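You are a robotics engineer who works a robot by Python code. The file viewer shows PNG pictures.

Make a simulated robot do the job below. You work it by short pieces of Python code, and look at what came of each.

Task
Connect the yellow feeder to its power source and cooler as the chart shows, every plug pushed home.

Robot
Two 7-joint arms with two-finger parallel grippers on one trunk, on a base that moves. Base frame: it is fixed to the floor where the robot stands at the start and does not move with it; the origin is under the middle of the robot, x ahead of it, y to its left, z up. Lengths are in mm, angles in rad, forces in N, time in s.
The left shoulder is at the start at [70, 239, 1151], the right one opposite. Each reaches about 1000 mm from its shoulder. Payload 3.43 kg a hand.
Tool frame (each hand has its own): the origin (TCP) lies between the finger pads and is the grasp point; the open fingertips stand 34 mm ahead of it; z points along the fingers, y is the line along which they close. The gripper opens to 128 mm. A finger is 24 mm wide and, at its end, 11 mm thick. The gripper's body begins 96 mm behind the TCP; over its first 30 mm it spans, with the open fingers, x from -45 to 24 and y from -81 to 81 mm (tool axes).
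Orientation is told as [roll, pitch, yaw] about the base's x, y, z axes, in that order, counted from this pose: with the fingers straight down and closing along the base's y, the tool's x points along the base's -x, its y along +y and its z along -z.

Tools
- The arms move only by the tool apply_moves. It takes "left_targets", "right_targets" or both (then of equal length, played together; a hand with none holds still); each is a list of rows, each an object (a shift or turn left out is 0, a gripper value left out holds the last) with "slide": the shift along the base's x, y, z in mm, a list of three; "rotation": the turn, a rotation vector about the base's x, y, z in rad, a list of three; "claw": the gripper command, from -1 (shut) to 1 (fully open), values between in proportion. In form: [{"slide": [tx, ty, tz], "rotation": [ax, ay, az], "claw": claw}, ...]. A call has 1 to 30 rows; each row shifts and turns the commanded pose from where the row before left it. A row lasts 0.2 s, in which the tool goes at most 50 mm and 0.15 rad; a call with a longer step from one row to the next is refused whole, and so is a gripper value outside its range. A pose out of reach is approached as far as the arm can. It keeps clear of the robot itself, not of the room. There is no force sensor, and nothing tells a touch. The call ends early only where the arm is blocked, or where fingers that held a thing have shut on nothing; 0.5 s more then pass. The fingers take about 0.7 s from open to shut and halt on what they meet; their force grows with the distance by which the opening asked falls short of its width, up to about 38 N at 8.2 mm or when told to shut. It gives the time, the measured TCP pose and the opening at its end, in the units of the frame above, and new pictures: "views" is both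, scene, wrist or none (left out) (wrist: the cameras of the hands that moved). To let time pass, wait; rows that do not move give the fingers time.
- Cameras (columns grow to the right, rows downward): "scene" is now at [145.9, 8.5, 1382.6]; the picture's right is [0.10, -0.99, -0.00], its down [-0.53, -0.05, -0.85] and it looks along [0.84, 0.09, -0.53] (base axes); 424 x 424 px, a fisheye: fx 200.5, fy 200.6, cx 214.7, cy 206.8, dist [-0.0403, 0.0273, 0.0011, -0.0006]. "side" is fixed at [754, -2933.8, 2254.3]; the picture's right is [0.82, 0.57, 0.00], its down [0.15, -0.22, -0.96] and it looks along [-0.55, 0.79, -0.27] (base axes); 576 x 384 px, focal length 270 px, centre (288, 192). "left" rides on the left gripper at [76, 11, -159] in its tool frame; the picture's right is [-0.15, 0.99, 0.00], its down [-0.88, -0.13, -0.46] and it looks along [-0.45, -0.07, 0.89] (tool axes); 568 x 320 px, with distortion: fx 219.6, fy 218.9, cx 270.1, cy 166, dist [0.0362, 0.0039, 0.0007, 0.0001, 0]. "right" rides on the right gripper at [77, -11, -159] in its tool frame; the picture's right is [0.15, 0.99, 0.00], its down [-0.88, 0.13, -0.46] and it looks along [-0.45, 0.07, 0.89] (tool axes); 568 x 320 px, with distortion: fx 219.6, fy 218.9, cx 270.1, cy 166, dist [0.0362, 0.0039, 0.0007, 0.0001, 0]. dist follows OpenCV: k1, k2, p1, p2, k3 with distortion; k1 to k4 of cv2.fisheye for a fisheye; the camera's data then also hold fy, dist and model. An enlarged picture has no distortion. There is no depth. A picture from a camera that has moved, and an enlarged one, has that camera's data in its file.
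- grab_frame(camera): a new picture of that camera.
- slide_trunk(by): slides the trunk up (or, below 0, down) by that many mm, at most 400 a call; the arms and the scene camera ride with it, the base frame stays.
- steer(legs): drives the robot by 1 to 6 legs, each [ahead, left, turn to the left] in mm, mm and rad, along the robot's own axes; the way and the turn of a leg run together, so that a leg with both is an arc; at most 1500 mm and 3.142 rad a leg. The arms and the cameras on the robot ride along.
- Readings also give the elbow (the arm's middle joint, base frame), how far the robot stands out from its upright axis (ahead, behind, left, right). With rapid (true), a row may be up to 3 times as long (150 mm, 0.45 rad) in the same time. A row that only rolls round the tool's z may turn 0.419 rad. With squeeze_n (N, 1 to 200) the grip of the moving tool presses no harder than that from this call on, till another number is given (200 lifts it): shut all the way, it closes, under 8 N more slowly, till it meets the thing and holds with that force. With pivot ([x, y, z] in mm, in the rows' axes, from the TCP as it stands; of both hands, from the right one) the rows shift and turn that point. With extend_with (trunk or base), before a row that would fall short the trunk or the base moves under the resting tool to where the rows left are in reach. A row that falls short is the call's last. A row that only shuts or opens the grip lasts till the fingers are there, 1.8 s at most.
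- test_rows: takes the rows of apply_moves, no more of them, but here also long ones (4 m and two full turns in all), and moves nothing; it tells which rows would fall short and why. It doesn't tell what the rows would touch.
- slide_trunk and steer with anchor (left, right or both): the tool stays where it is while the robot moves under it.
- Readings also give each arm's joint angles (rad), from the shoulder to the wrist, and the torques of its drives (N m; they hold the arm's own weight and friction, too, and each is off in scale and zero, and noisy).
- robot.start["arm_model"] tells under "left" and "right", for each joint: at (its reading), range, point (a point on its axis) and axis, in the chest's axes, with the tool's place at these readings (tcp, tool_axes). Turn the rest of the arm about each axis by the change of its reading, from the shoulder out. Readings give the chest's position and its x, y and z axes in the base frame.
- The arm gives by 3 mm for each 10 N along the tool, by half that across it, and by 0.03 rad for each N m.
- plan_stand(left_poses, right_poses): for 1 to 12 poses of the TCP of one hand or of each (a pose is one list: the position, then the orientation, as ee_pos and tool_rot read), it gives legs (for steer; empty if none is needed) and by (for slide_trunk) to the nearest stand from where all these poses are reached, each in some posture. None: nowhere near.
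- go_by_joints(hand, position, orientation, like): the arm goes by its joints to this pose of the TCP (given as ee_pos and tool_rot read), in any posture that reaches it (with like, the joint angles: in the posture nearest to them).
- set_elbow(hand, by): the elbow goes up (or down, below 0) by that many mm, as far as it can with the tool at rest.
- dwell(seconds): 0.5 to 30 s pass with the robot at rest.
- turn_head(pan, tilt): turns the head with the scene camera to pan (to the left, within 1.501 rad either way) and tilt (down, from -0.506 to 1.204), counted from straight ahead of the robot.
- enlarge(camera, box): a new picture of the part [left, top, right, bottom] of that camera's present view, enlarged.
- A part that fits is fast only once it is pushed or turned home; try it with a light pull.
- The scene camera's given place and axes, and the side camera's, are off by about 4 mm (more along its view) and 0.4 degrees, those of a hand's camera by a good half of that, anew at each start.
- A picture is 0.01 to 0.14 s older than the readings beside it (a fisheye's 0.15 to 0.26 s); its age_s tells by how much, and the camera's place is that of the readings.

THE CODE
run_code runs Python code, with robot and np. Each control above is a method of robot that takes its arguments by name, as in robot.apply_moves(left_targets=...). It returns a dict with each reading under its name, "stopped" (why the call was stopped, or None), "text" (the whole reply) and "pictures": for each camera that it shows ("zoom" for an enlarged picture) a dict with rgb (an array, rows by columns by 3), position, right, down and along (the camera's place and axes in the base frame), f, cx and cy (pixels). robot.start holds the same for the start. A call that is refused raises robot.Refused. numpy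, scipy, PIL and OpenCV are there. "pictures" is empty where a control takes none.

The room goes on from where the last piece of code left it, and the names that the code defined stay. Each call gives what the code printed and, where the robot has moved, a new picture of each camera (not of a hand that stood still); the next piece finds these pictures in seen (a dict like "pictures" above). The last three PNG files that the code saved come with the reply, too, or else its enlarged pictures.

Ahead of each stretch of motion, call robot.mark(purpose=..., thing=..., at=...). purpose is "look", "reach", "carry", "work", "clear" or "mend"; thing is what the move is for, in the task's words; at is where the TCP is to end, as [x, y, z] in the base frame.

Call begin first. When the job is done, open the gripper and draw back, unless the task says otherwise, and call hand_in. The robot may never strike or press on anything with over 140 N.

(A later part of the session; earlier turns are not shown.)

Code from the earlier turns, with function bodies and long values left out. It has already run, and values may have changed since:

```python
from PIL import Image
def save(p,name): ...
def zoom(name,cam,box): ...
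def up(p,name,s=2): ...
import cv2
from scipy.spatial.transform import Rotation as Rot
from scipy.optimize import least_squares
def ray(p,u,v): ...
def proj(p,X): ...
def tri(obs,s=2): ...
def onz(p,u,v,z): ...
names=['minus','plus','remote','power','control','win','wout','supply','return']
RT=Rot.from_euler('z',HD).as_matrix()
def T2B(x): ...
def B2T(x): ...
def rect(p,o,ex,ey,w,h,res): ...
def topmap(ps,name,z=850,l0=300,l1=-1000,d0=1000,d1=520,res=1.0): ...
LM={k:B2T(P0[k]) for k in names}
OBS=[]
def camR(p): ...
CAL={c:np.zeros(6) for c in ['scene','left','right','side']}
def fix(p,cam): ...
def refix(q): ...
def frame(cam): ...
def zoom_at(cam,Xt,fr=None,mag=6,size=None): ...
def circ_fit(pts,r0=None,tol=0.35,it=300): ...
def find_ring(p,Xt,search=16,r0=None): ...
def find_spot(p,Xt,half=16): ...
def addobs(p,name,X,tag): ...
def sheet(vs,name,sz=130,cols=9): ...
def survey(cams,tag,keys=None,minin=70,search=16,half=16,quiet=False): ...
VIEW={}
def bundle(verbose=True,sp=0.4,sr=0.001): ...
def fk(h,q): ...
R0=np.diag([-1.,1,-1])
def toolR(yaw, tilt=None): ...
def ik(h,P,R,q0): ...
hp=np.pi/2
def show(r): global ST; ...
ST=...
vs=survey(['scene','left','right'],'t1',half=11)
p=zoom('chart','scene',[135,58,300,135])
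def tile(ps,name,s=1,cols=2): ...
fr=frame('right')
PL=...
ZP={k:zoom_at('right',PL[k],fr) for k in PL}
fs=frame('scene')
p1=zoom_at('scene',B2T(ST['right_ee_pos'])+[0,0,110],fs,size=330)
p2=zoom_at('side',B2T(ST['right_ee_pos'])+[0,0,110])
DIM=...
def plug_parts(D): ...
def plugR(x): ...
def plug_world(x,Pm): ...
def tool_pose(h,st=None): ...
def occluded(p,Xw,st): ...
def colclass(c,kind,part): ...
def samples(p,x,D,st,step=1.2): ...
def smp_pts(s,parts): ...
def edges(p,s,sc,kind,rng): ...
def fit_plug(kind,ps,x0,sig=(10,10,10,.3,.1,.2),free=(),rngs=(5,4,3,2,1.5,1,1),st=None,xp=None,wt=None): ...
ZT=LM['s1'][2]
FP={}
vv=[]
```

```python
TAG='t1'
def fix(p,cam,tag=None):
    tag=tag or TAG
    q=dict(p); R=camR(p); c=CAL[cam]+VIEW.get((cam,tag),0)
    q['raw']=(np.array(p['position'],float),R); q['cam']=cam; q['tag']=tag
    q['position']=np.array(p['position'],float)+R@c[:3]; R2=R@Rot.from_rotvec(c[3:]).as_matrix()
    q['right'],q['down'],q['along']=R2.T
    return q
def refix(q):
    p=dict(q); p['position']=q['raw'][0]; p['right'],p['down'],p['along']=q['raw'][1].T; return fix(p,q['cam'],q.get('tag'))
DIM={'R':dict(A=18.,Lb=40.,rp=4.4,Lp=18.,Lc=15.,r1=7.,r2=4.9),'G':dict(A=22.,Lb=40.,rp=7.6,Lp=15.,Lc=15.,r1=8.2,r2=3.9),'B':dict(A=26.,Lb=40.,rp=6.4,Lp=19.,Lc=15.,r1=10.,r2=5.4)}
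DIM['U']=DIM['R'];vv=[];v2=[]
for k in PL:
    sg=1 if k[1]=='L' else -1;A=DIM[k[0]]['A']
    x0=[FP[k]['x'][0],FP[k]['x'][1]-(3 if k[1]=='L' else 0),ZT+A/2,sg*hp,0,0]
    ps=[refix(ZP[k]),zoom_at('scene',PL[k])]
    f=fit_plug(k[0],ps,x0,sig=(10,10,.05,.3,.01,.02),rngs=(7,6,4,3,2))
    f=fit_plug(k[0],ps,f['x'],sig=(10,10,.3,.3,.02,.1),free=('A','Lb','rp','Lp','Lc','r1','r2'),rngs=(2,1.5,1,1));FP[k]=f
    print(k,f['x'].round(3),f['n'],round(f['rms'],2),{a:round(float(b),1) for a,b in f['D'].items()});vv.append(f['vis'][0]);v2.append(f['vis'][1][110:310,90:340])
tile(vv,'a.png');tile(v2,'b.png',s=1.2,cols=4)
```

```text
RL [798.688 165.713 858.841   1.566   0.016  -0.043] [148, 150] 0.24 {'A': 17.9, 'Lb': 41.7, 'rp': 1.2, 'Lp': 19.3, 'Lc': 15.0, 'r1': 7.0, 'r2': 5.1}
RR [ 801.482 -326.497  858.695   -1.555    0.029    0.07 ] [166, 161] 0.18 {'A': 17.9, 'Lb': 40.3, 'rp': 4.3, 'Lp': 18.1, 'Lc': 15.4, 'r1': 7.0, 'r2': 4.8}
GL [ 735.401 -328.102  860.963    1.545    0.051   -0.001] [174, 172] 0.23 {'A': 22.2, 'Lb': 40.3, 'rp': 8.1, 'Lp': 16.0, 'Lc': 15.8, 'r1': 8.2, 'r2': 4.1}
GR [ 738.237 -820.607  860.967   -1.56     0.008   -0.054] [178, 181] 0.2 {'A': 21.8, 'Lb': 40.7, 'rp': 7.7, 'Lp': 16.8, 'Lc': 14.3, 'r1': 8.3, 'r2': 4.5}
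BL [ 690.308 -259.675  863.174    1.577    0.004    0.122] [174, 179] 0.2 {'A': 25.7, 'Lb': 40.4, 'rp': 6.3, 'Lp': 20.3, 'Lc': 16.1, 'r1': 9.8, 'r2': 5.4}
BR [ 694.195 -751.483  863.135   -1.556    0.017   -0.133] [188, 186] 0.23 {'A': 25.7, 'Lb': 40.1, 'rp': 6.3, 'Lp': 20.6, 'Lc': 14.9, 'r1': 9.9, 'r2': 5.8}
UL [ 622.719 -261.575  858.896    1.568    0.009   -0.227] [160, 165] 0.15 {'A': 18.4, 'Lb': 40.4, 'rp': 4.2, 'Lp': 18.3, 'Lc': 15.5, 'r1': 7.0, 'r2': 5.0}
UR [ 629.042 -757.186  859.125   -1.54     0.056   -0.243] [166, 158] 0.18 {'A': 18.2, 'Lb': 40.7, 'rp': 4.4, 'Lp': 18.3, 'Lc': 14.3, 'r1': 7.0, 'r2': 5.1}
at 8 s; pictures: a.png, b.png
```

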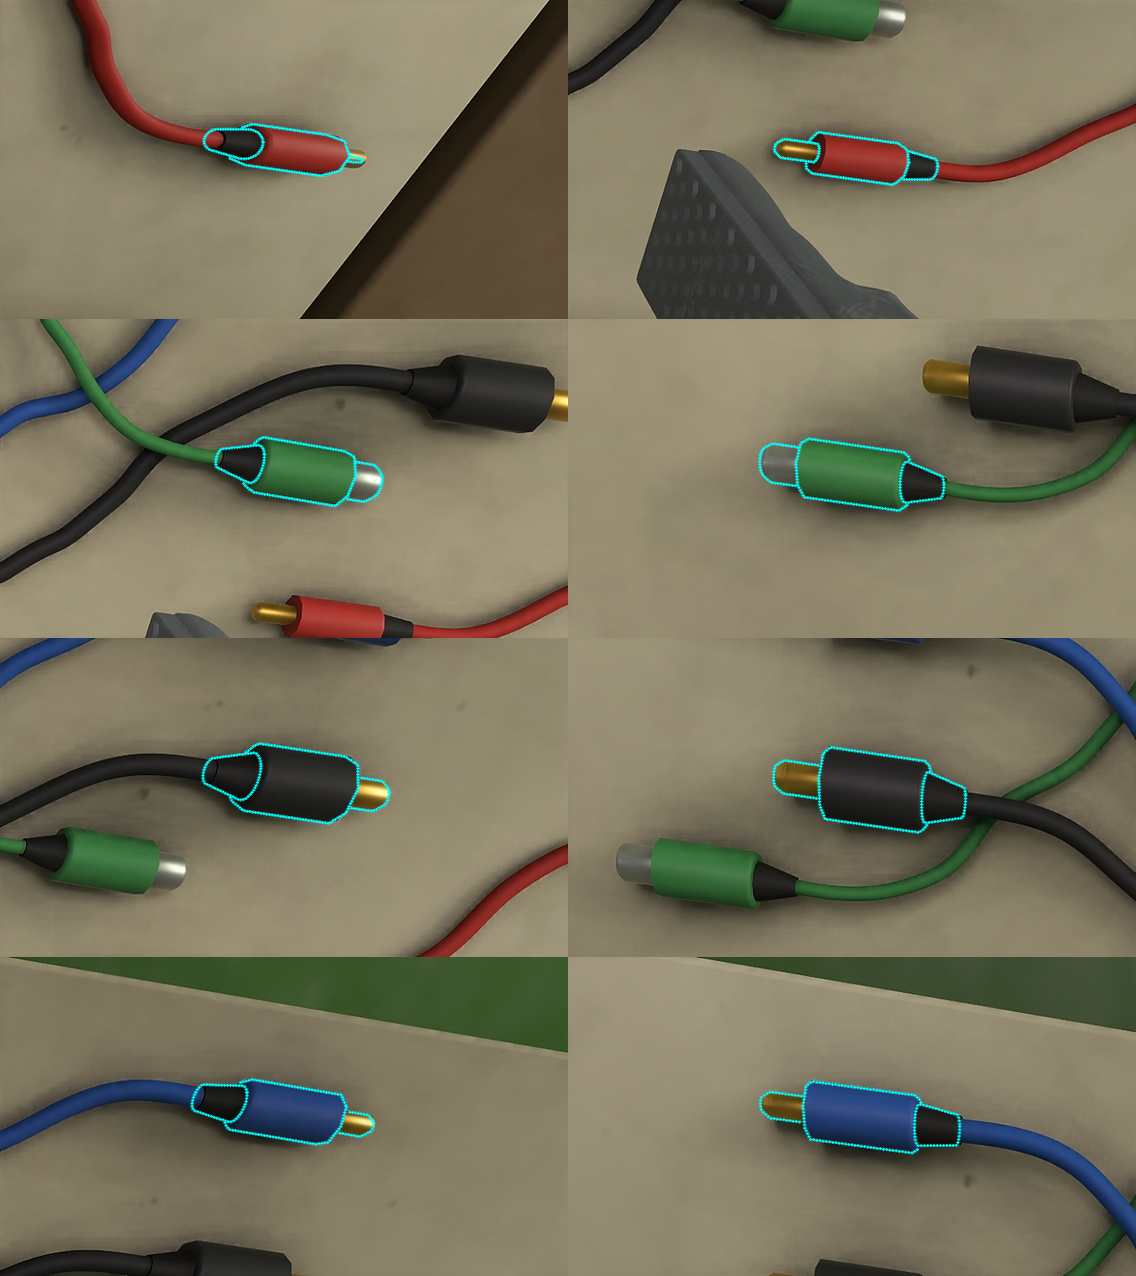

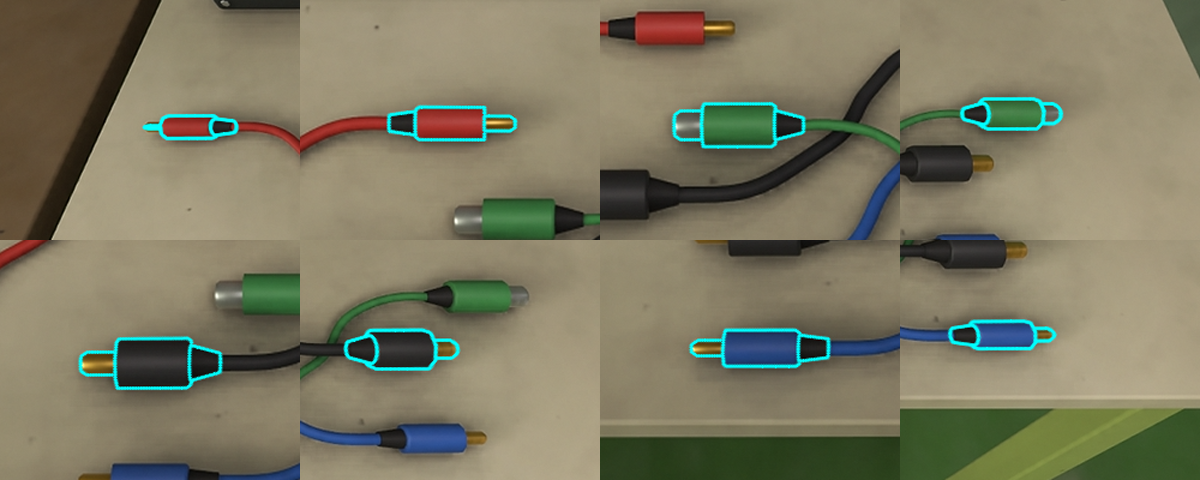

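```python
DIM={'R':dict(A=18.,Lb=40.,rp=4.5,Lp=18.,Lc=14.5,r1=7.,r2=4.9),'G':dict(A=22.,Lb=40.,rp=8.,Lp=16.,Lc=14.5,r1=8.3,r2=4.0),'B':dict(A=26.,Lb=40.,rp=6.5,Lp=20.,Lc=14.5,r1=9.9,r2=5.5)}
DIM['U']=DIM['R']
TILT=np.radians(18)
from scipy.interpolate import BSpline
def claw(w): return float(np.clip(w/64-1,-1,1))
def ypr(R): return Rot.from_matrix(R@R0).as_euler('ZYX')      # yaw, pitch(-tilt), roll
def pose6(h,st=None):
    P,R=tool_pose(h,st);return np.r_[P,ypr(R)]
def R6(v): return Rot.from_euler('ZYX',v[3:]).as_matrix()@R0
def W(d,l,z,yaw,tilt=None): return np.array([d,l,z,yaw,-(TILT if tilt is None else tilt),0.])
def curve(ctrl):
    C=np.array(ctrl,float);k=min(2,len(C)-1);t=np.r_[np.zeros(k),np.linspace(0,1,len(C)-k+1),np.ones(k)]
    return BSpline(t,C,k)
def make_rows(paths,grip={},vmax=44,wmax=0.135,start=None,ease=(0.45,0.8),slow_end=(0.75,0.5,0.25)):
    u=np.linspace(0,1,801);cv={h:curve([(start or {}).get(h,pose6(h))]+list(c)) for h,c in paths.items()};ds=np.zeros(800)
    for h in cv:
        V=cv[h](u);Rr=Rot.from_euler('ZYX',V[:,3:])
        ds=np.maximum(ds,np.maximum(np.linalg.norm(np.diff(V[:,:3],axis=0),axis=1)/vmax,(Rr[1:]*Rr[:-1].inv()).magnitude()/wmax))
    s=np.r_[0,np.cumsum(ds+1e-9)];S=s[-1];base=sum(ease)+sum(slow_end)
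    if S<=0.3: w=np.array([1.])
    elif S<=1.0: w=np.array([.6,.4])
    elif S<=1.8: w=np.array([.6,.8,.4])
    else: w=np.r_[ease,np.ones(max(0,int(np.ceil(S-base)))),slow_end]
    uu=np.interp(np.r_[0,np.cumsum(w)]/w.sum()*S,s,u);out={}
    for h in cv:
        V=cv[h](uu);Rr=Rot.from_euler('ZYX',V[:,3:]);rv=(Rr[1:]*Rr[:-1].inv()).as_rotvec()
        rows=[dict(slide=T2B(a).tolist(),rotation=T2B(b).tolist()) for a,b in zip(np.diff(V[:,:3],axis=0),rv)]
        if h in grip: rows[0]['claw']=claw(grip[h])
        out[h+'_targets']=rows
    return out
def play(rows,**kw):
    global TAG
    n=len(next(iter(rows.values())))
    for i in range(0,n,30):
        r=robot.apply_moves(**{k:v[i:i+30] for k,v in rows.items()},**kw)
        if r['stopped']: print(r['text']);break
    show(r);TAG='t%.1f'%r['t'];return r
def test(rows):
    print(len(next(iter(rows.values()))),'rows:',robot.test_rows(**{k:v[:30] for k,v in rows.items()})['text'])
def grasp6(x,kind,back=23,clear=None):
    A=DIM[kind]['A'];zt=LM['s1'][2];clear=clear or {18:2.0,22:2.5,26:3.5}[int(A)]
    z=zt+clear+34*np.cos(TILT)+12*np.sin(TILT);a=np.array([np.cos(x[3]),np.sin(x[3])])
    xy=x[:2]-a*(back+(z-x[2])*np.tan(TILT))
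    return W(xy[0],xy[1],z,x[3])
def off(v,d=0,l=0,z=0,yaw=0): return np.array(v)+[d,l,z,yaw,0,0]
gL=grasp6(FP['RL']['x'],'R');gR=grasp6(FP['RR']['x'],'R');print(gL,gR)
rows=make_rows({'left':[off(gL,z=190),off(gL,z=40)],'right':[off(gR,z=170),off(gR,z=40)]},grip={'left':42,'right':42})
test(rows)
```

```text
[798.549 133.456 887.332   1.566  -0.314   0.   ] [ 800.985 -294.196  887.332   -1.555   -0.314    0.   ]
16 rows: every row is in reach
at 8 s; pictures: scene, side
```

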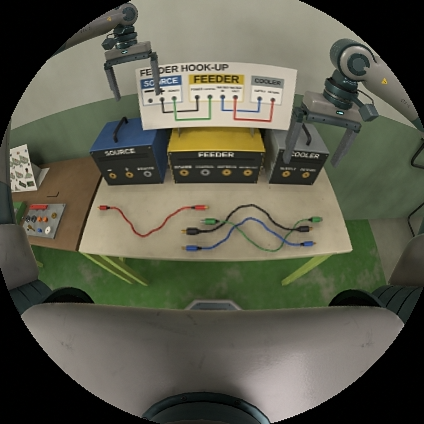

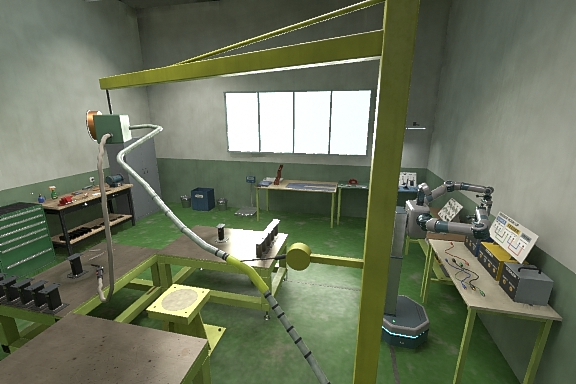

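```python
robot.mark(purpose='reach',thing='both plugs of the red lead',at=T2B(gR[:3]).tolist())
r=play(rows);print(r['chest position'],pose6('left'),pose6('right'))
```

```text
stopped None t 12.8
left T [796.1 133.2 928.9] rot [ 0.006 -0.318  1.941] grip 42.1 q [ 1.6   0.99 -2.16  1.7  -1.89  1.23 -0.73] elbow [ 560.  223. 1338.]
right T [ 800.1 -293.5  929.1] rot [-0.006 -0.316 -1.181] grip 41.9 q [ 1.41 -0.09 -1.9   1.3  -1.7   1.54 -0.15] elbow [ 719. -530. 1270.]
[350.8, -244.6, 1350.1] [796.142 133.21  928.9     1.567  -0.318   0.006] [ 800.092 -293.483  929.1     -1.555   -0.316   -0.006]
at 13 s; pictures: scene, right, left, side
```

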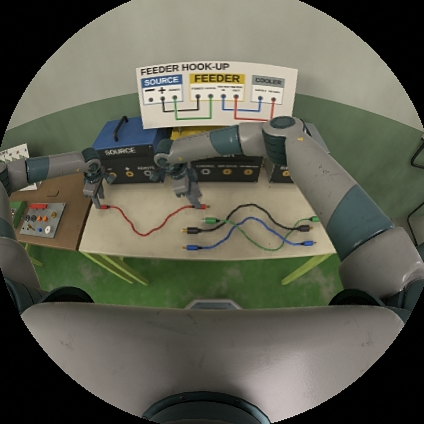

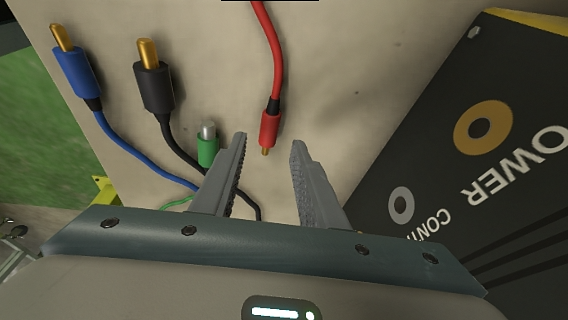

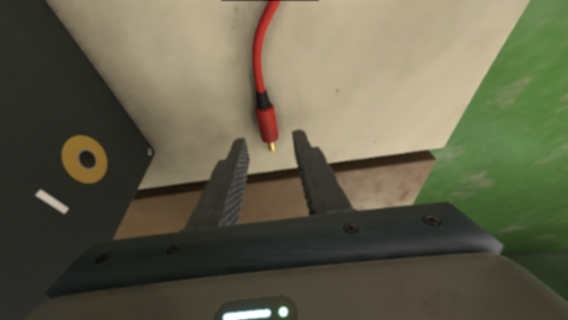

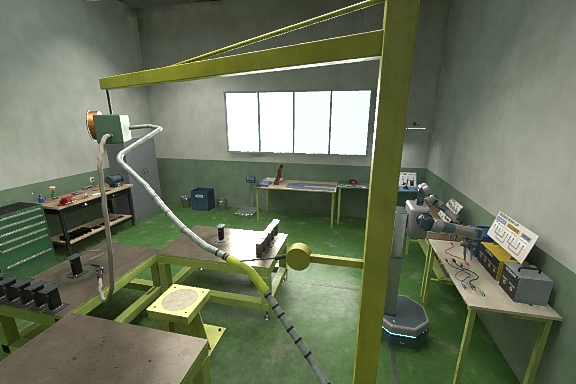

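```python
vs=survey(['scene','left','right'],TAG,half=9,search=10); sheet(vs,'a.png')
bundle(True,0.6,0.001)
def meas_table(k,h,x0=None,rngs=(5,4,3,2,1.5,1,1)):
    x0=np.array(FP[k]['x'] if x0 is None else x0,float);x0[2]=LM['s1'][2]+DIM[k[0]]['A']/2;x0[4:]=0
    c=x0[:3]+plugR(x0)@[-18,0,0];p=zoom_at(h,c,size=75)
    f=fit_plug(k[0],[p],x0,sig=(10,10,.2,.3,.01,.1),rngs=rngs);FP[k]=f
    P,R=tool_pose(h);print(k,f['x'].round(3),f['n'],round(f['rms'],2),'in tool',((f['x'][:3]-P)@R).round(1));return f
f1=meas_table('RL','left');f2=meas_table('RR','right')
def finger_vis(h):
    P,R=tool_pose(h);w=ST[h+'_grip_width']/2;p=zoom_at(h,P+R@[0,0,25],size=60);im=cv2.resize(p['rgb'],None,fx=2,fy=2,interpolation=cv2.INTER_CUBIC)
    for s in (1,-1):
        uv=proj(p,T2B(P+np.array([[12,s*w,0],[12,s*w,34],[-12,s*w,34],[-12,s*w,0]])@R.T))*2
        cv2.polylines(im,[uv.astype(np.int32)],False,(0,255,255),1)
    return im
tile([f1['vis'][0],f2['vis'][0]],'b.png');tile([finger_vis('left'),finger_vis('right')],'c.png',cols=1)
for h in ['left','right']:
    P,R=tool_pose(h);fr=frame(h);print(h,'cam in tool raw',((B2T(fr['raw'][0])-P)@R).round(2),(R.T@RT.T@fr['raw'][1])[:,2].round(4))
```

```text
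scene minus [ 0.  -0.2  1.7] 18.19 74
scene plus [ 0.  -0.3  1.4] 18.14 120
scene remote [ 0.  -0.3  1.5] 18.17 86
scene control [0.  0.1 1.8] 18.1 120
scene win [0.  0.1 1.6] 18.13 119
scene wout [0.  0.5 1.9] 18.11 120
scene supply [0.  0.6 1.5] 18.15 85
scene s1 [1.  0.1 0. ] 12.64 120
scene s5 [1.1 0.5 0. ] 33.31 120
scene s6 [1.1 0.8 0. ] 30.32 120
left minus [ 0.   0.1 -0.1] 18.3 120
left s6 [-1.2 -0.6  0. ] 25.55 120
right power [0.  0.1 0.4] 18.07 120
right control [0.  0.3 0.4] 18.08 120
cost 13.9 n 70 rms 0.05 worst [('scene', 't1', 'wout', np.float64(0.24)), ('scene', 't0', 's5', np.float64(0.2)), ('scene', 't1', 'control', np.float64(0.2))]
minus [933.41 109.36 924.97] [0.63 0.61 1.28]
plus [933.71  19.22 924.96] [0.57 0.55 1.28]
remote [934.06 -70.91 924.98] [0.53 0.53 1.28]
power [ 934.6  -236.09  924.97] [0.51 0.53 1.28]
control [ 934.96 -326.17  925.  ] [0.54 0.61 1.28]
win [ 935.2  -416.47  924.96] [0.58 0.64 1.28]
wout [ 935.56 -506.64  924.98] [0.65 0.7  1.28]
supply [ 936.16 -682.06  924.97] [0.81 0.86 1.28]
return [ 936.54 -782.37  924.99] [0.91 0.98 1.28]
s1 [ 665.18 -315.76  849.47] [0.58 0.53 1.3 ]
s2 [ 638.38 -574.5   849.46] [0.73 0.73 1.3 ]
s4 [ 878.67 -257.37  849.47] [0.58 0.54 1.3 ]
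s5 [786.94 -79.52 849.46] [0.54 0.48 1.3 ]
s3 [ 857.56 -886.34  849.47] [1.03 1.11 1.3 ]
s6 [723.88 125.36 849.47] [0.61 0.56 1.3 ]
s7 [ 916.72 -617.11  849.47] [1.1  0.96 1.3 ]
scene [ 3.95 -1.4  -0.34] [ 6.4  0.8 -3.1]
left [ 0.3   0.05 -0.21] [ 0.1 -0.4  1.7]
right [ 0.86 -1.83 -2.25] [ 3.4  3.1 -2.8]
('left', 't1') [-0.23 -0.29 -0.25] [ 0.7 -0.3 -0.4]
('left', 't12.8') [-0.17 -0.05  0.12] [-0.1 -0.2  0.3]
('right', 't0') [-0.14  0.03 -0.13] [-0.1  0.   0.5]
('right', 't1') [ 0.29 -0.29  0.03] [ 0.5  0.3 -0.9]
('right', 't12.8') [-0.04  0.04  0.01] [ 0. -0.  0.]
('scene', 't0') [0.09 0.16 0.03] [-0.6  0.1  0.2]
('scene', 't1') [ 0.13 -0.49 -0.16] [ 1.5 -0.2 -0.3]
('scene', 't12.8') [-0.07  0.25  0.13] [-0.5  0.2 -0. ]
RL [797.873 164.526 858.575   1.582  -0.01    0.217] [146] 0.21 in tool [-7.8 -2.1 76.6]
RR [ 801.369 -328.475  858.553   -1.567   -0.013   -0.063] [130] 0.25 in tool [-11.4   1.2  77.9]
left cam in tool raw [  75.     10.38 -158.33] [-0.449 -0.067  0.891]
right cam in tool raw [  75.86   -9.35 -158.58] [-0.451  0.066  0.89 ]
at 13 s; pictures: a.png, b.png, c.png
```

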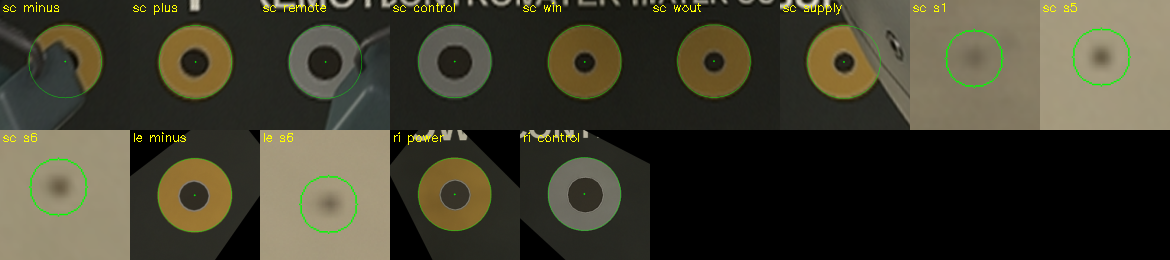

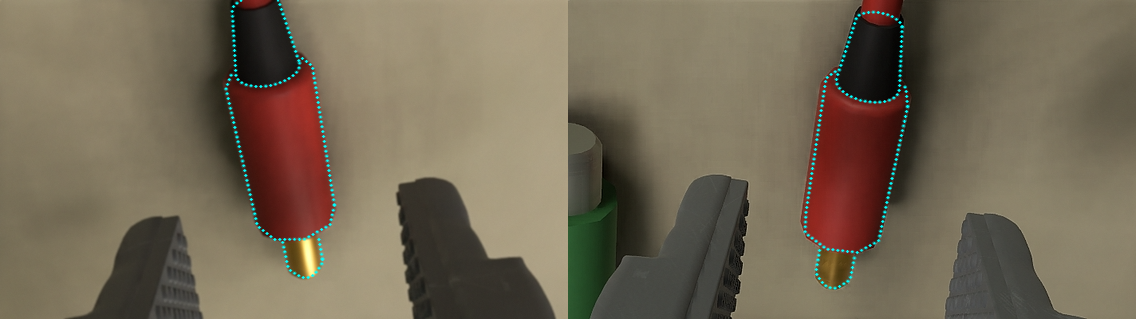

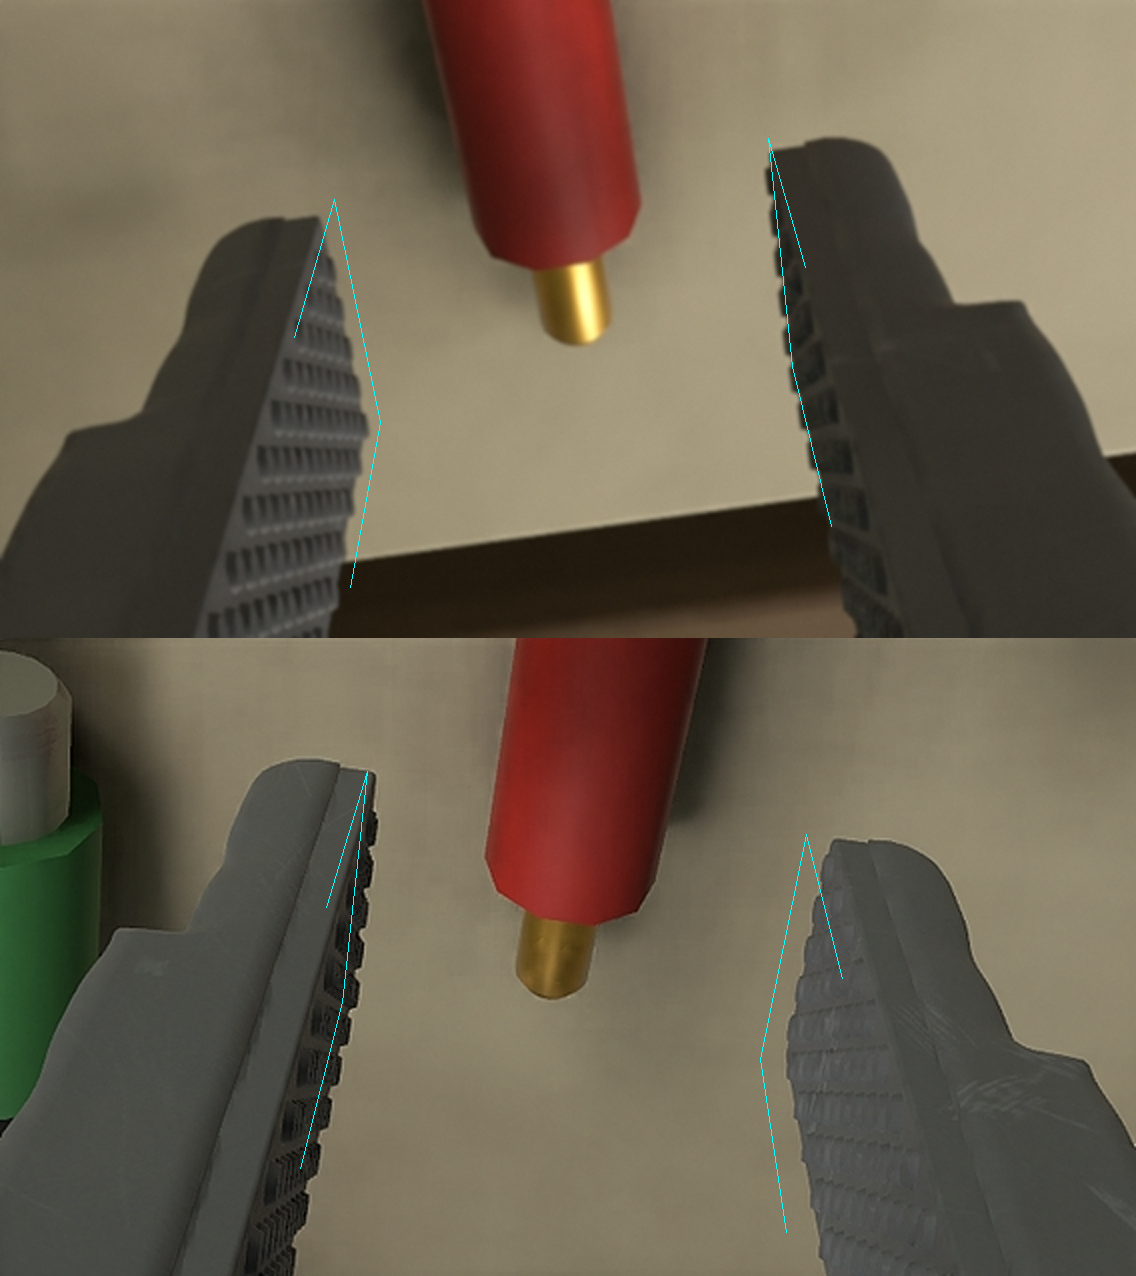

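```python
NG=10
def plug_parts(D):
    a8=np.arange(NG)*2*np.pi/NG+np.pi/NG-np.pi/2;a=np.arange(24)*np.pi/12;Rc=D['A']/2/np.cos(np.pi/NG)
    ring=lambda s,r,a:np.c_[np.full(len(a),s),r*np.cos(a),r*np.sin(a)]
    cb=D.get('cb',1.5);cl=D.get('cl',3.);cr=D.get('cr',2.)
    body=np.r_[ring(0,Rc,a8),ring(-D['Lb']+cb,Rc,a8),ring(-D['Lb'],Rc-cb,a8)]
    pin=np.r_[ring(0,D['rp'],a),ring(D['Lp']-cl,D['rp'],a),ring(D['Lp'],D['rp']-cr,a)]
    cone=np.r_[ring(-D['Lb'],D['r1'],a),ring(-D['Lb']-D['Lc'],D['r2'],a)]
    return [pin,body,cone]
pR=zoom_at('right',FP['RR']['x'][:3]+[0,20,0],size=70);pB=zoom_at('right',FP['BL']['x'][:3]+[0,-15,0],size=80);pU=zoom_at('right',FP['UL']['x'][:3]+[0,-15,0],size=100);pG=zoom_at('right',FP['GL']['x'][:3]+[0,-15,0],size=70);pL=zoom_at('left',FP['RL']['x'][:3]+[0,-20,0],size=70)
for NG in (8,12,10):
    vv=[]
    for k,p in (('RR',pR),('RL',pL),('BL',pB),('UL',pU),('GL',pG)):
        best=None
        for r0 in (0,np.pi/NG):
            x0=FP[k]['x'].copy();x0[4:]=0,r0
            f=fit_plug(k[0],[p],x0,sig=(10,10,.2,.3,.01,.2),rngs=(4,3,2))
            f=fit_plug(k[0],[p],f['x'],sig=(10,10,.2,.3,.01,.2),free=('A','Lb','rp','Lp','r1','r2'),rngs=(1.5,1,1))
            if best is None or f['rms']<best['rms']: best=f
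        f=best;print(NG,k,f['x'].round(3),f['n'],round(f['rms'],3),{a:round(float(b),1) for a,b in f['D'].items()});vv.append(f['vis'][0])
tile(vv,'a.png');tile([np.clip(pB['rgb'][:,130:440]*1.8,0,255).astype(np.uint8),np.clip(pG['rgb'][:,130:440]*1.4,0,255).astype(np.uint8)],'b.png',s=2)
```

```text
8 RR [ 801.156 -328.822  858.72    -1.568   -0.015    0.385] [149] 0.114 {'A': 18.5, 'Lb': 40.6, 'rp': 4.4, 'Lp': 18.4, 'Lc': 14.5, 'r1': 7.1, 'r2': 5.2}
8 RL [798.071 164.704 858.726   1.578  -0.01    0.402] [153] 0.109 {'A': 18.4, 'Lb': 40.5, 'rp': 4.2, 'Lp': 18.5, 'Lc': 14.5, 'r1': 7.0, 'r2': 5.1}
8 BL [ 690.047 -260.661  863.244    1.579    0.005    0.231] [151] 0.138 {'A': 26.1, 'Lb': 40.6, 'rp': 6.5, 'Lp': 20.0, 'Lc': 14.5, 'r1': 9.7, 'r2': 5.7}
8 UL [ 621.696 -262.69   859.03     1.58     0.011    0.38 ] [154] 0.12 {'A': 18.4, 'Lb': 40.6, 'rp': 4.5, 'Lp': 18.8, 'Lc': 14.5, 'r1': 6.9, 'r2': 5.2}
8 GL [ 735.008 -329.582  861.056    1.534    0.016    0.337] [127] 0.132 {'A': 22.8, 'Lb': 41.8, 'rp': 8.1, 'Lp': 16.5, 'Lc': 14.5, 'r1': 8.2, 'r2': 4.5}
12 RR [ 801.159 -328.515  858.723   -1.568   -0.016   -0.263] [151] 0.098 {'A': 19.3, 'Lb': 40.3, 'rp': 4.4, 'Lp': 18.6, 'Lc': 14.5, 'r1': 7.1, 'r2': 5.3}
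12 RL [798.062 164.443 858.73    1.578  -0.011   0.226] [152] 0.093 {'A': 19.2, 'Lb': 40.1, 'rp': 4.2, 'Lp': 18.7, 'Lc': 14.5, 'r1': 7.0, 'r2': 5.1}
12 BL [ 690.087 -260.663  863.334    1.58     0.011    0.307] [153] 0.117 {'A': 27.0, 'Lb': 40.3, 'rp': 6.5, 'Lp': 20.0, 'Lc': 14.5, 'r1': 9.7, 'r2': 5.7}
12 UL [ 621.696 -262.737  859.04     1.582    0.015   -0.057] [156] 0.108 {'A': 19.2, 'Lb': 40.3, 'rp': 4.5, 'Lp': 18.8, 'Lc': 14.5, 'r1': 6.8, 'r2': 5.3}
12 GL [ 735.036 -329.533  861.068    1.54     0.017   -0.145] [125] 0.103 {'A': 23.0, 'Lb': 41.9, 'rp': 8.1, 'Lp': 16.4, 'Lc': 14.5, 'r1': 8.1, 'r2': 4.9}
10 RR [ 801.166 -328.612  858.724   -1.568   -0.016   -0.009] [151] 0.082 {'A': 19.1, 'Lb': 40.4, 'rp': 4.4, 'Lp': 18.5, 'Lc': 14.5, 'r1': 7.1, 'r2': 5.2}
10 RL [798.061 164.533 858.738   1.579  -0.011   0.611] [151] 0.075 {'A': 18.9, 'Lb': 40.3, 'rp': 4.2, 'Lp': 18.6, 'Lc': 14.5, 'r1': 7.0, 'r2': 5.1}
10 BL [ 690.093 -260.639  863.327    1.58     0.008   -0.016] [152] 0.102 {'A': 26.8, 'Lb': 40.3, 'rp': 6.5, 'Lp': 20.0, 'Lc': 14.5, 'r1': 9.8, 'r2': 5.7}
10 UL [ 621.703 -262.694  859.046    1.582    0.013    0.099] [155] 0.101 {'A': 18.9, 'Lb': 40.5, 'rp': 4.5, 'Lp': 18.8, 'Lc': 14.5, 'r1': 6.8, 'r2': 5.3}
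10 GL [ 735.011 -329.596  861.075    1.537    0.018    0.018] [126] 0.1 {'A': 22.9, 'Lb': 41.6, 'rp': 8.1, 'Lp': 16.5, 'Lc': 14.5, 'r1': 8.0, 'r2': 4.7}
at 13 s; pictures: a.png, b.png
```

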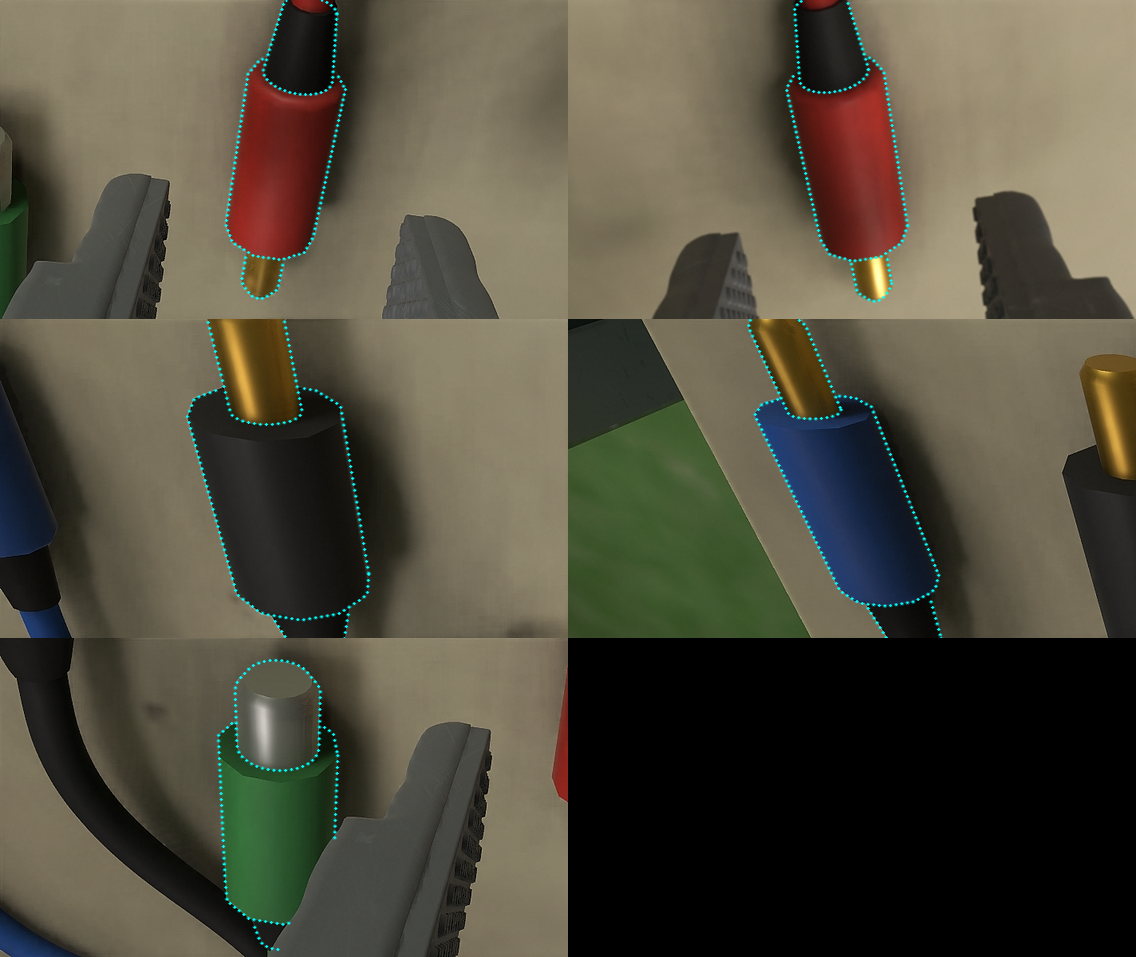

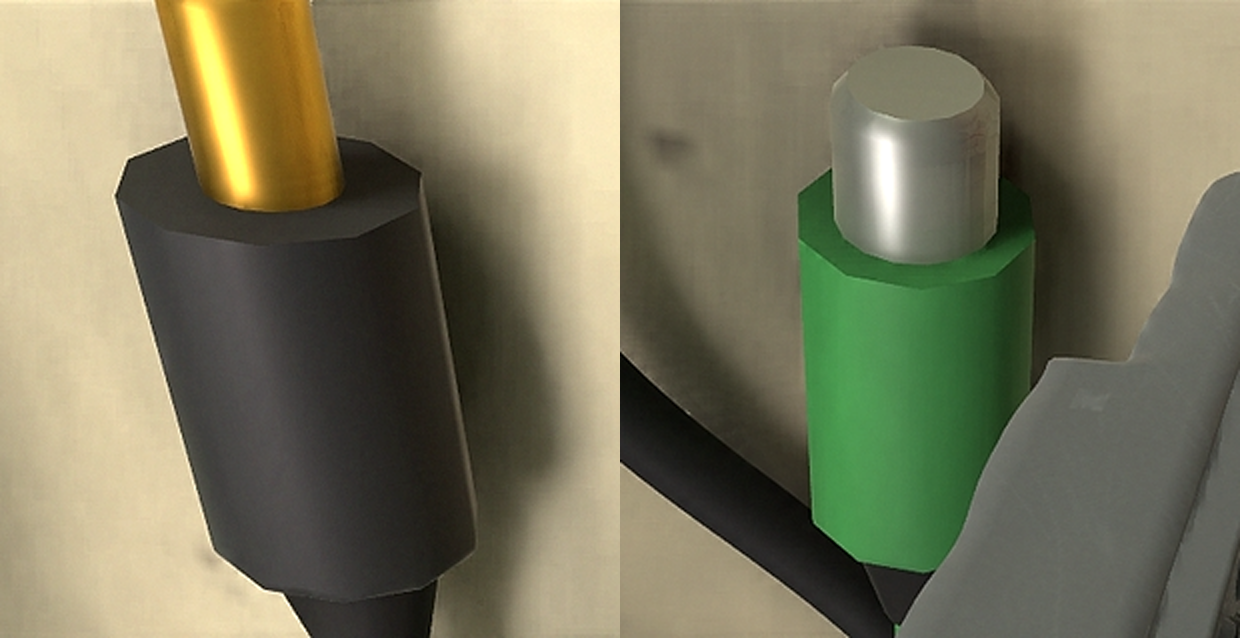

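```python
NG=10
DIM={'R':dict(A=19.02,Lb=40.2,rp=4.45,Lp=18.,Lc=14.5,r1=7.,r2=5.2,cl=2.5,cr=1.8),'G':dict(A=22.83,Lb=40.2,rp=8.,Lp=16.,Lc=14.5,r1=8.3,r2=4.4,cl=2.5,cr=1.8),'B':dict(A=26.63,Lb=40.2,rp=6.5,Lp=20.,Lc=14.5,r1=9.8,r2=5.7,cl=2.5,cr=1.8)}
DIM['U']=DIM['R']
CLOG={'left':[],'right':[]}
def read_pose(h,st): return B2T(st[h+'_ee_pos']),RT.T@Rot.from_euler('xyz',st[h+'_tool_rot']).as_matrix()@R0
def logcam(h,st,pos,Rc):
    P,R=read_pose(h,st);CLOG[h].append(((B2T(pos)-P)@R,R.T@RT.T@Rc))
for h in CLOG:
    p=robot.start['pictures'][h];logcam(h,robot.start,p['position'],camR(p))
CT={'left':np.array([76.2,10.9,-159.]),'right':np.array([76.7,-10.9,-159.])}
def attach(st):
    for h in CLOG:
        p=robot.grab_frame(camera=h)['pictures'][h];st[h+'_cam']=(np.array(p['position']),camR(p));logcam(h,st,*st[h+'_cam'])
attach(ST)
CR={h:Rot.from_matrix([c[1] for c in CLOG[h]]).mean().as_matrix() for h in CLOG}
def tool_pose(h,st=None):
    st=st or ST
    if h+'_cam' not in st: return read_pose(h,st)
    pos,Rc=st[h+'_cam'];R=RT.T@Rc@CR[h].T
    return B2T(pos)-R@CT[h],R
HIST=[]
def show(r):
    global ST; ST=r; attach(r); HIST.append(r)
    print('stopped',r['stopped'],'t',r['t'],'chest',B2T(r['chest position']).round(0))
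    for h in ['left','right']:
        v=pose6(h);print(h,v[:3].round(1),v[3:].round(3),'rd',(B2T(r[h+'_ee_pos'])-v[:3]).round(1),'grip',r[h+'_grip_width'],'q',np.array(r[h+'_joint angles']).round(2),'elb',B2T(r[h+'_elbow']).round(0))
def grasp6(x,kind,back=23,clear=None):
    zt=LM['s1'][2];clear=clear or {'R':2.0,'U':2.0,'G':2.5,'B':3.5}[kind]
    z=zt+clear+34*np.cos(TILT)+12*np.sin(TILT);a=np.array([np.cos(x[3]),np.sin(x[3])])
    xy=x[:2]-a*(back+(z-x[2])*np.tan(TILT))
    return W(xy[0],xy[1],z,x[3])
meas_table('RL','left');meas_table('RR','right')
gL=grasp6(FP['RL']['x'],'R');gR=grasp6(FP['RR']['x'],'R');print(gL,gR)
rows=make_rows({'left':[off(gL,z=15),gL],'right':[off(gR,z=15),gR]},vmax=22)
for k in rows: rows[k]+= [dict(),dict(claw=-1)]
r=play(rows)
```

```text
RL [798.042 164.248 858.961   1.578  -0.004   0.047] [154] 0.11 in tool [-6.7 -1.5 75.4]
RR [ 801.143 -328.245  859.027   -1.567   -0.01    -0.018] [152] 0.1 in tool [-10.2  -0.2  77.1]
[798.265 131.972 887.512   1.578  -0.314   0.   ] [ 801.031 -295.99   887.512   -1.567   -0.314    0.   ]
stopped None t 14.9 chest [ 237. -357. 1352.]
left [797.5 133.1 888.7] [ 1.578 -0.315 -0.001] rd [ 0.5 -1.  -1.4] grip 17.8 q [ 1.52  0.95 -2.17  1.64 -1.92  1.16 -0.7 ] elb [ 572.  214. 1322.]
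right [ 799.7 -296.2  888.1] [-1.567 -0.316 -0.   ] rd [ 0.5  0.4 -2. ] grip 17.5 q [ 1.35 -0.1  -1.94  1.23 -1.74  1.48 -0.16] elb [ 711. -525. 1246.]
at 15 s; pictures: scene, right, left, side, 229_zoom.png, 231_zoom.png
```

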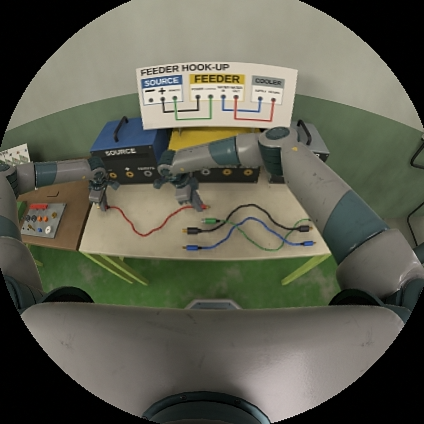

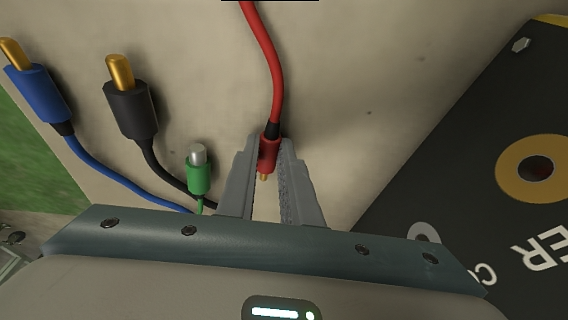

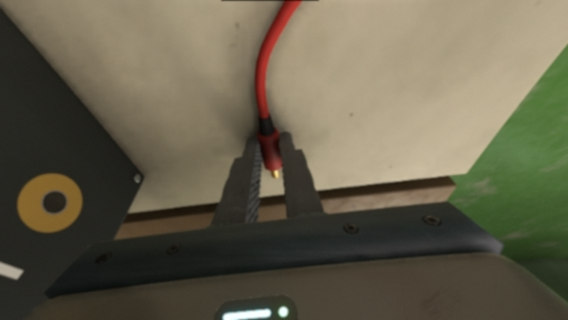

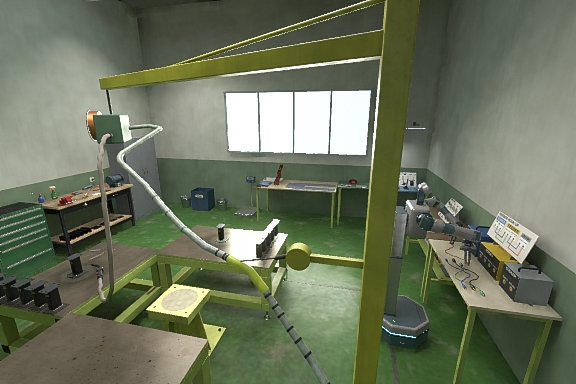

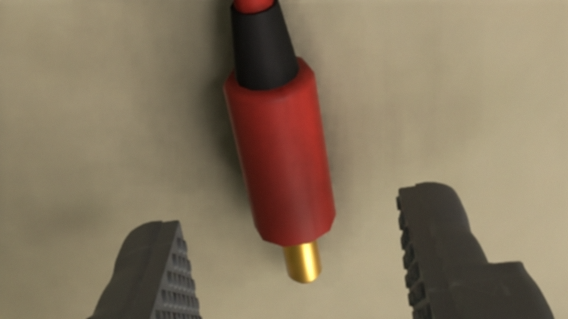

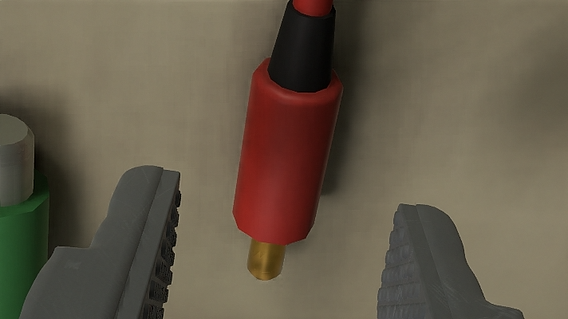

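```python
vs=survey(['scene','left','right'],TAG,half=8,search=8,quiet=True)
bundle(False,0.5,0.001)
HELD={}
def x2tool(h,x):
    P,R=tool_pose(h);return (x[:3]-P)@R,R.T@plugR(x)
def held_x(h,st=None):
    P,R=tool_pose(h,st);k,t,Rt=HELD[h];return np.r_[P+R@t,Rot.from_matrix(R@Rt).as_euler('ZYX')]
def tip(x,kind): return x[:3]+plugR(x)@[DIM[kind]['Lp'],0,0]
def meas_grip(k,h):
    x0=FP[k]['x'].copy();x0[2]=LM['s1'][2]+DIM[k[0]]['A']/2;x0[4]=0
    p=zoom_at(h,x0[:3]+plugR(x0)@[-18,0,0],size=62);best=None
    for r0 in (0,-.2,.2):
        x0[5]=r0;f=fit_plug(k[0],[p],x0,sig=(5,5,.3,.1,.02,.2),rngs=(3,2,1.5,1,1))
        if best is None or f['rms']<best['rms']: best=f
    f=best;HELD[h]=(k,*x2tool(h,f['x']));print(k,f['x'].round(3),f['sd'].round(3),f['n'],round(f['rms'],3),'in tool',HELD[h][1].round(2),HELD[h][2][:,0].round(3));return f
f1=meas_grip('RL','left');f2=meas_grip('RR','right')
tile([f1['vis'][0][:,120:450],f2['vis'][0][:,120:450]],'b.png',s=2)
print({k:LM[k].round(1) for k in ('wout','return','s1')},CAL)
```

```text
cost 104.1 n 83 rms 0.81 worst [('scene', 't14.9', 's3', np.float64(7.5)), ('scene', 't14.9', 'wout', np.float64(0.71)), ('scene', 't1', 's3', np.float64(0.46))]
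RL [797.874 164.684 859.736   1.581  -0.012   0.108] [0.129 0.352 0.285 0.004 0.008 0.046] [118] 0.138 in tool [-21.03  -0.52  37.32] [-0.954  0.003  0.299]
RR [ 800.724 -328.902  859.771   -1.57    -0.018   -0.082] [0.125 0.36  0.287 0.004 0.007 0.051] [116] 0.16 in tool [-22.3    0.91  37.08] [-0.956 -0.003  0.293]
{'wout': array([ 935.8, -506.2,  925.7]), 'return': array([ 937. , -782. ,  925.7]), 's1': array([ 665.4, -315.8,  850.2])} {'scene': array([ 4.568, -1.601, -0.054,  0.007, -0.   , -0.004]), 'left': array([ 0.175,  0.096, -0.504,  0.   ,  0.   ,  0.001]), 'right': array([ 1.203, -1.464, -2.743,  0.003,  0.003, -0.004]), 'side': array([0., 0., 0., 0., 0., 0.])}
at 15 s; pictures: b.png
```

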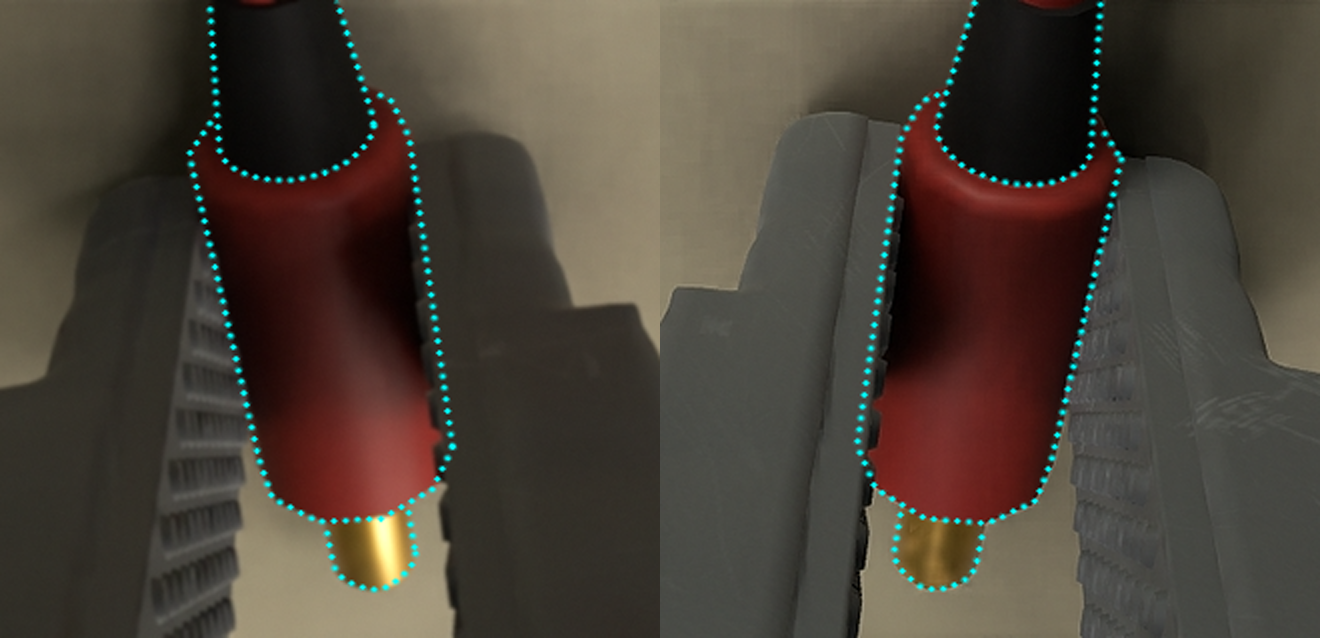

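```python
def obs_err(o):
    c=CAL[o['cam']]+VIEW.get((o['cam'],o['tag']),0);v=(T2B(LM[o['name']])-o['pos'])@o['R']-c[:3];v=Rot.from_rotvec(-c[3:]).apply(v)
    d=np.r_[o['xy'],1];return np.linalg.norm(np.cross(v,d/np.linalg.norm(d)))
def rebundle(verbose=False):
    for _ in range(4):
        bundle(False,0.5,0.001);e=np.array([obs_err(o) if o['cam']!='side' else 0 for o in OBS])
        if e.max()<0.6: break
        OBS[:]=[o for o,x in zip(OBS,e) if x<max(0.6,e.max()*0.5)]
    if verbose: bundle(True,0.5,0.001)
rebundle()
f1=meas_grip('RL','left');f2=meas_grip('RR','right');tile([f1['vis'][0],f2['vis'][0]],'b.png',s=0.5)
def panel_yaw():
    L=np.array([LM[k] for k in names]);return float(-np.polyfit(L[:,1],L[:,0],1)[0])
def tool_for(h,tipP,yaw=None):
    k,t,Rt=HELD[h];yaw=panel_yaw() if yaw is None else yaw
    a=Rt[:,0];R=toolR(yaw);n=np.array([np.cos(yaw),np.sin(yaw),0]);R=Rot.from_rotvec(np.cross(R@a,n)).as_matrix()@R
    return np.r_[np.array(tipP)-R@(t+a*DIM[k[0]]['Lp']),ypr(R)]
eL=tool_for('left',LM['wout']-[9,0,0]);eR=tool_for('right',LM['return']-[9,0,0]);print(eL,eR)
D2R=np.pi/180
rows=make_rows({'left':[W(797,125,1080,82*D2R),W(790,-200,1150,35*D2R),W(790,eL[1],1130,0),W(800,eL[1],965,0),eL],
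 'right':[W(800,-298,1080,-82*D2R),W(790,-560,1150,-35*D2R),W(790,eR[1],1130,0),W(800,eR[1],965,0),eR]})
test(rows)
```

```text
cost 104.1 n 83 rms 0.81 worst [('scene', 't14.9', 's3', np.float64(7.5)), ('scene', 't14.9', 'wout', np.float64(0.71)), ('scene', 't1', 's3', np.float64(0.46))]
cost 16.4 n 82 rms 0.05 worst [('scene', 't1', 'wout', np.float64(0.26)), ('scene', 't1', 'control', np.float64(0.21)), ('scene', 't0', 's4', np.float64(0.2))]
RL [797.936 164.776 859.097   1.579  -0.013   0.109] [0.129 0.352 0.285 0.004 0.008 0.045] [118] 0.135 in tool [-20.91  -0.58  37.95] [-0.955  0.002  0.298]
RR [ 800.406 -328.936  859.138   -1.57    -0.017   -0.075] [0.123 0.359 0.287 0.003 0.007 0.051] [117] 0.162 in tool [-22.14   0.59  37.69] [-0.956 -0.003  0.294]
[ 877.194 -506.117  955.057    0.002   -0.302   -0.   ] [ 877.293 -783.149  954.563    0.007   -0.298    0.   ]
25 rows: every row is in reach
at 15 s; pictures: scene, side, b.png
```

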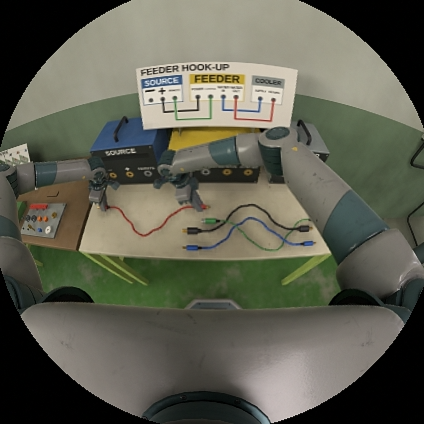

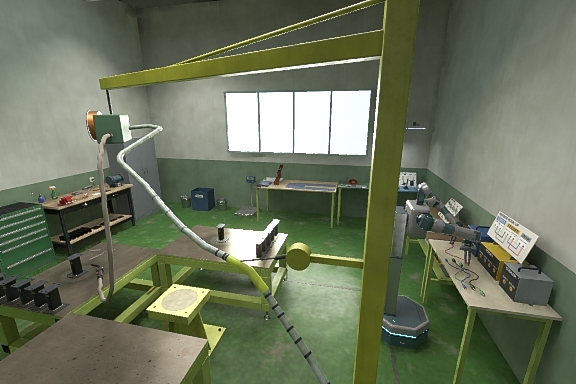

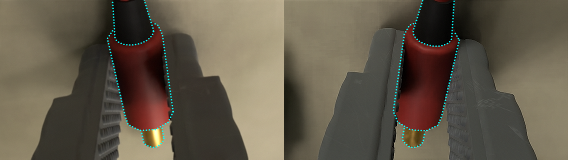

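```python
robot.mark(purpose='carry',thing='red lead to WATER OUT and RETURN',at=T2B(eR[:3]).tolist())
rows=make_rows({'left':[W(797,125,1080,82*D2R),W(790,-200,1160,35*D2R),W(800,eL[1],1115,0)],
 'right':[W(800,-298,1080,-82*D2R),W(790,-560,1160,-35*D2R),W(800,eR[1],1115,0)]})
r=play(rows)
def look(name='a.png',s=1.5):
    p=robot.enlarge(camera='scene',box=[95,130,345,275])['pictures']['zoom'];q=robot.enlarge(camera='side',box=[432,232,528,312])['pictures']['zoom']
    tile([p,q],name,s=s)
look()
```

```text
stopped None t 20.4 chest [ 235. -363. 1350.]
left [ 799.7 -506.2 1113.9] [ 0.004 -0.315 -0.004] rd [ 0.2  0.  -0.8] grip 17.8 q [ 1.78 -0.06 -1.84  1.66 -1.71  1.32 -1.38] elb [ 719. -177. 1430.]
right [ 799.7 -785.4 1114. ] [-0.001 -0.311  0.003] rd [1.2 1.5 0.2] grip 17.5 q [ 1.81  1.25 -1.9   2.05 -1.78  1.23 -2.3 ] elb [ 463. -997. 1382.]
at 21 s; pictures: scene, right, left, side, a.png
```

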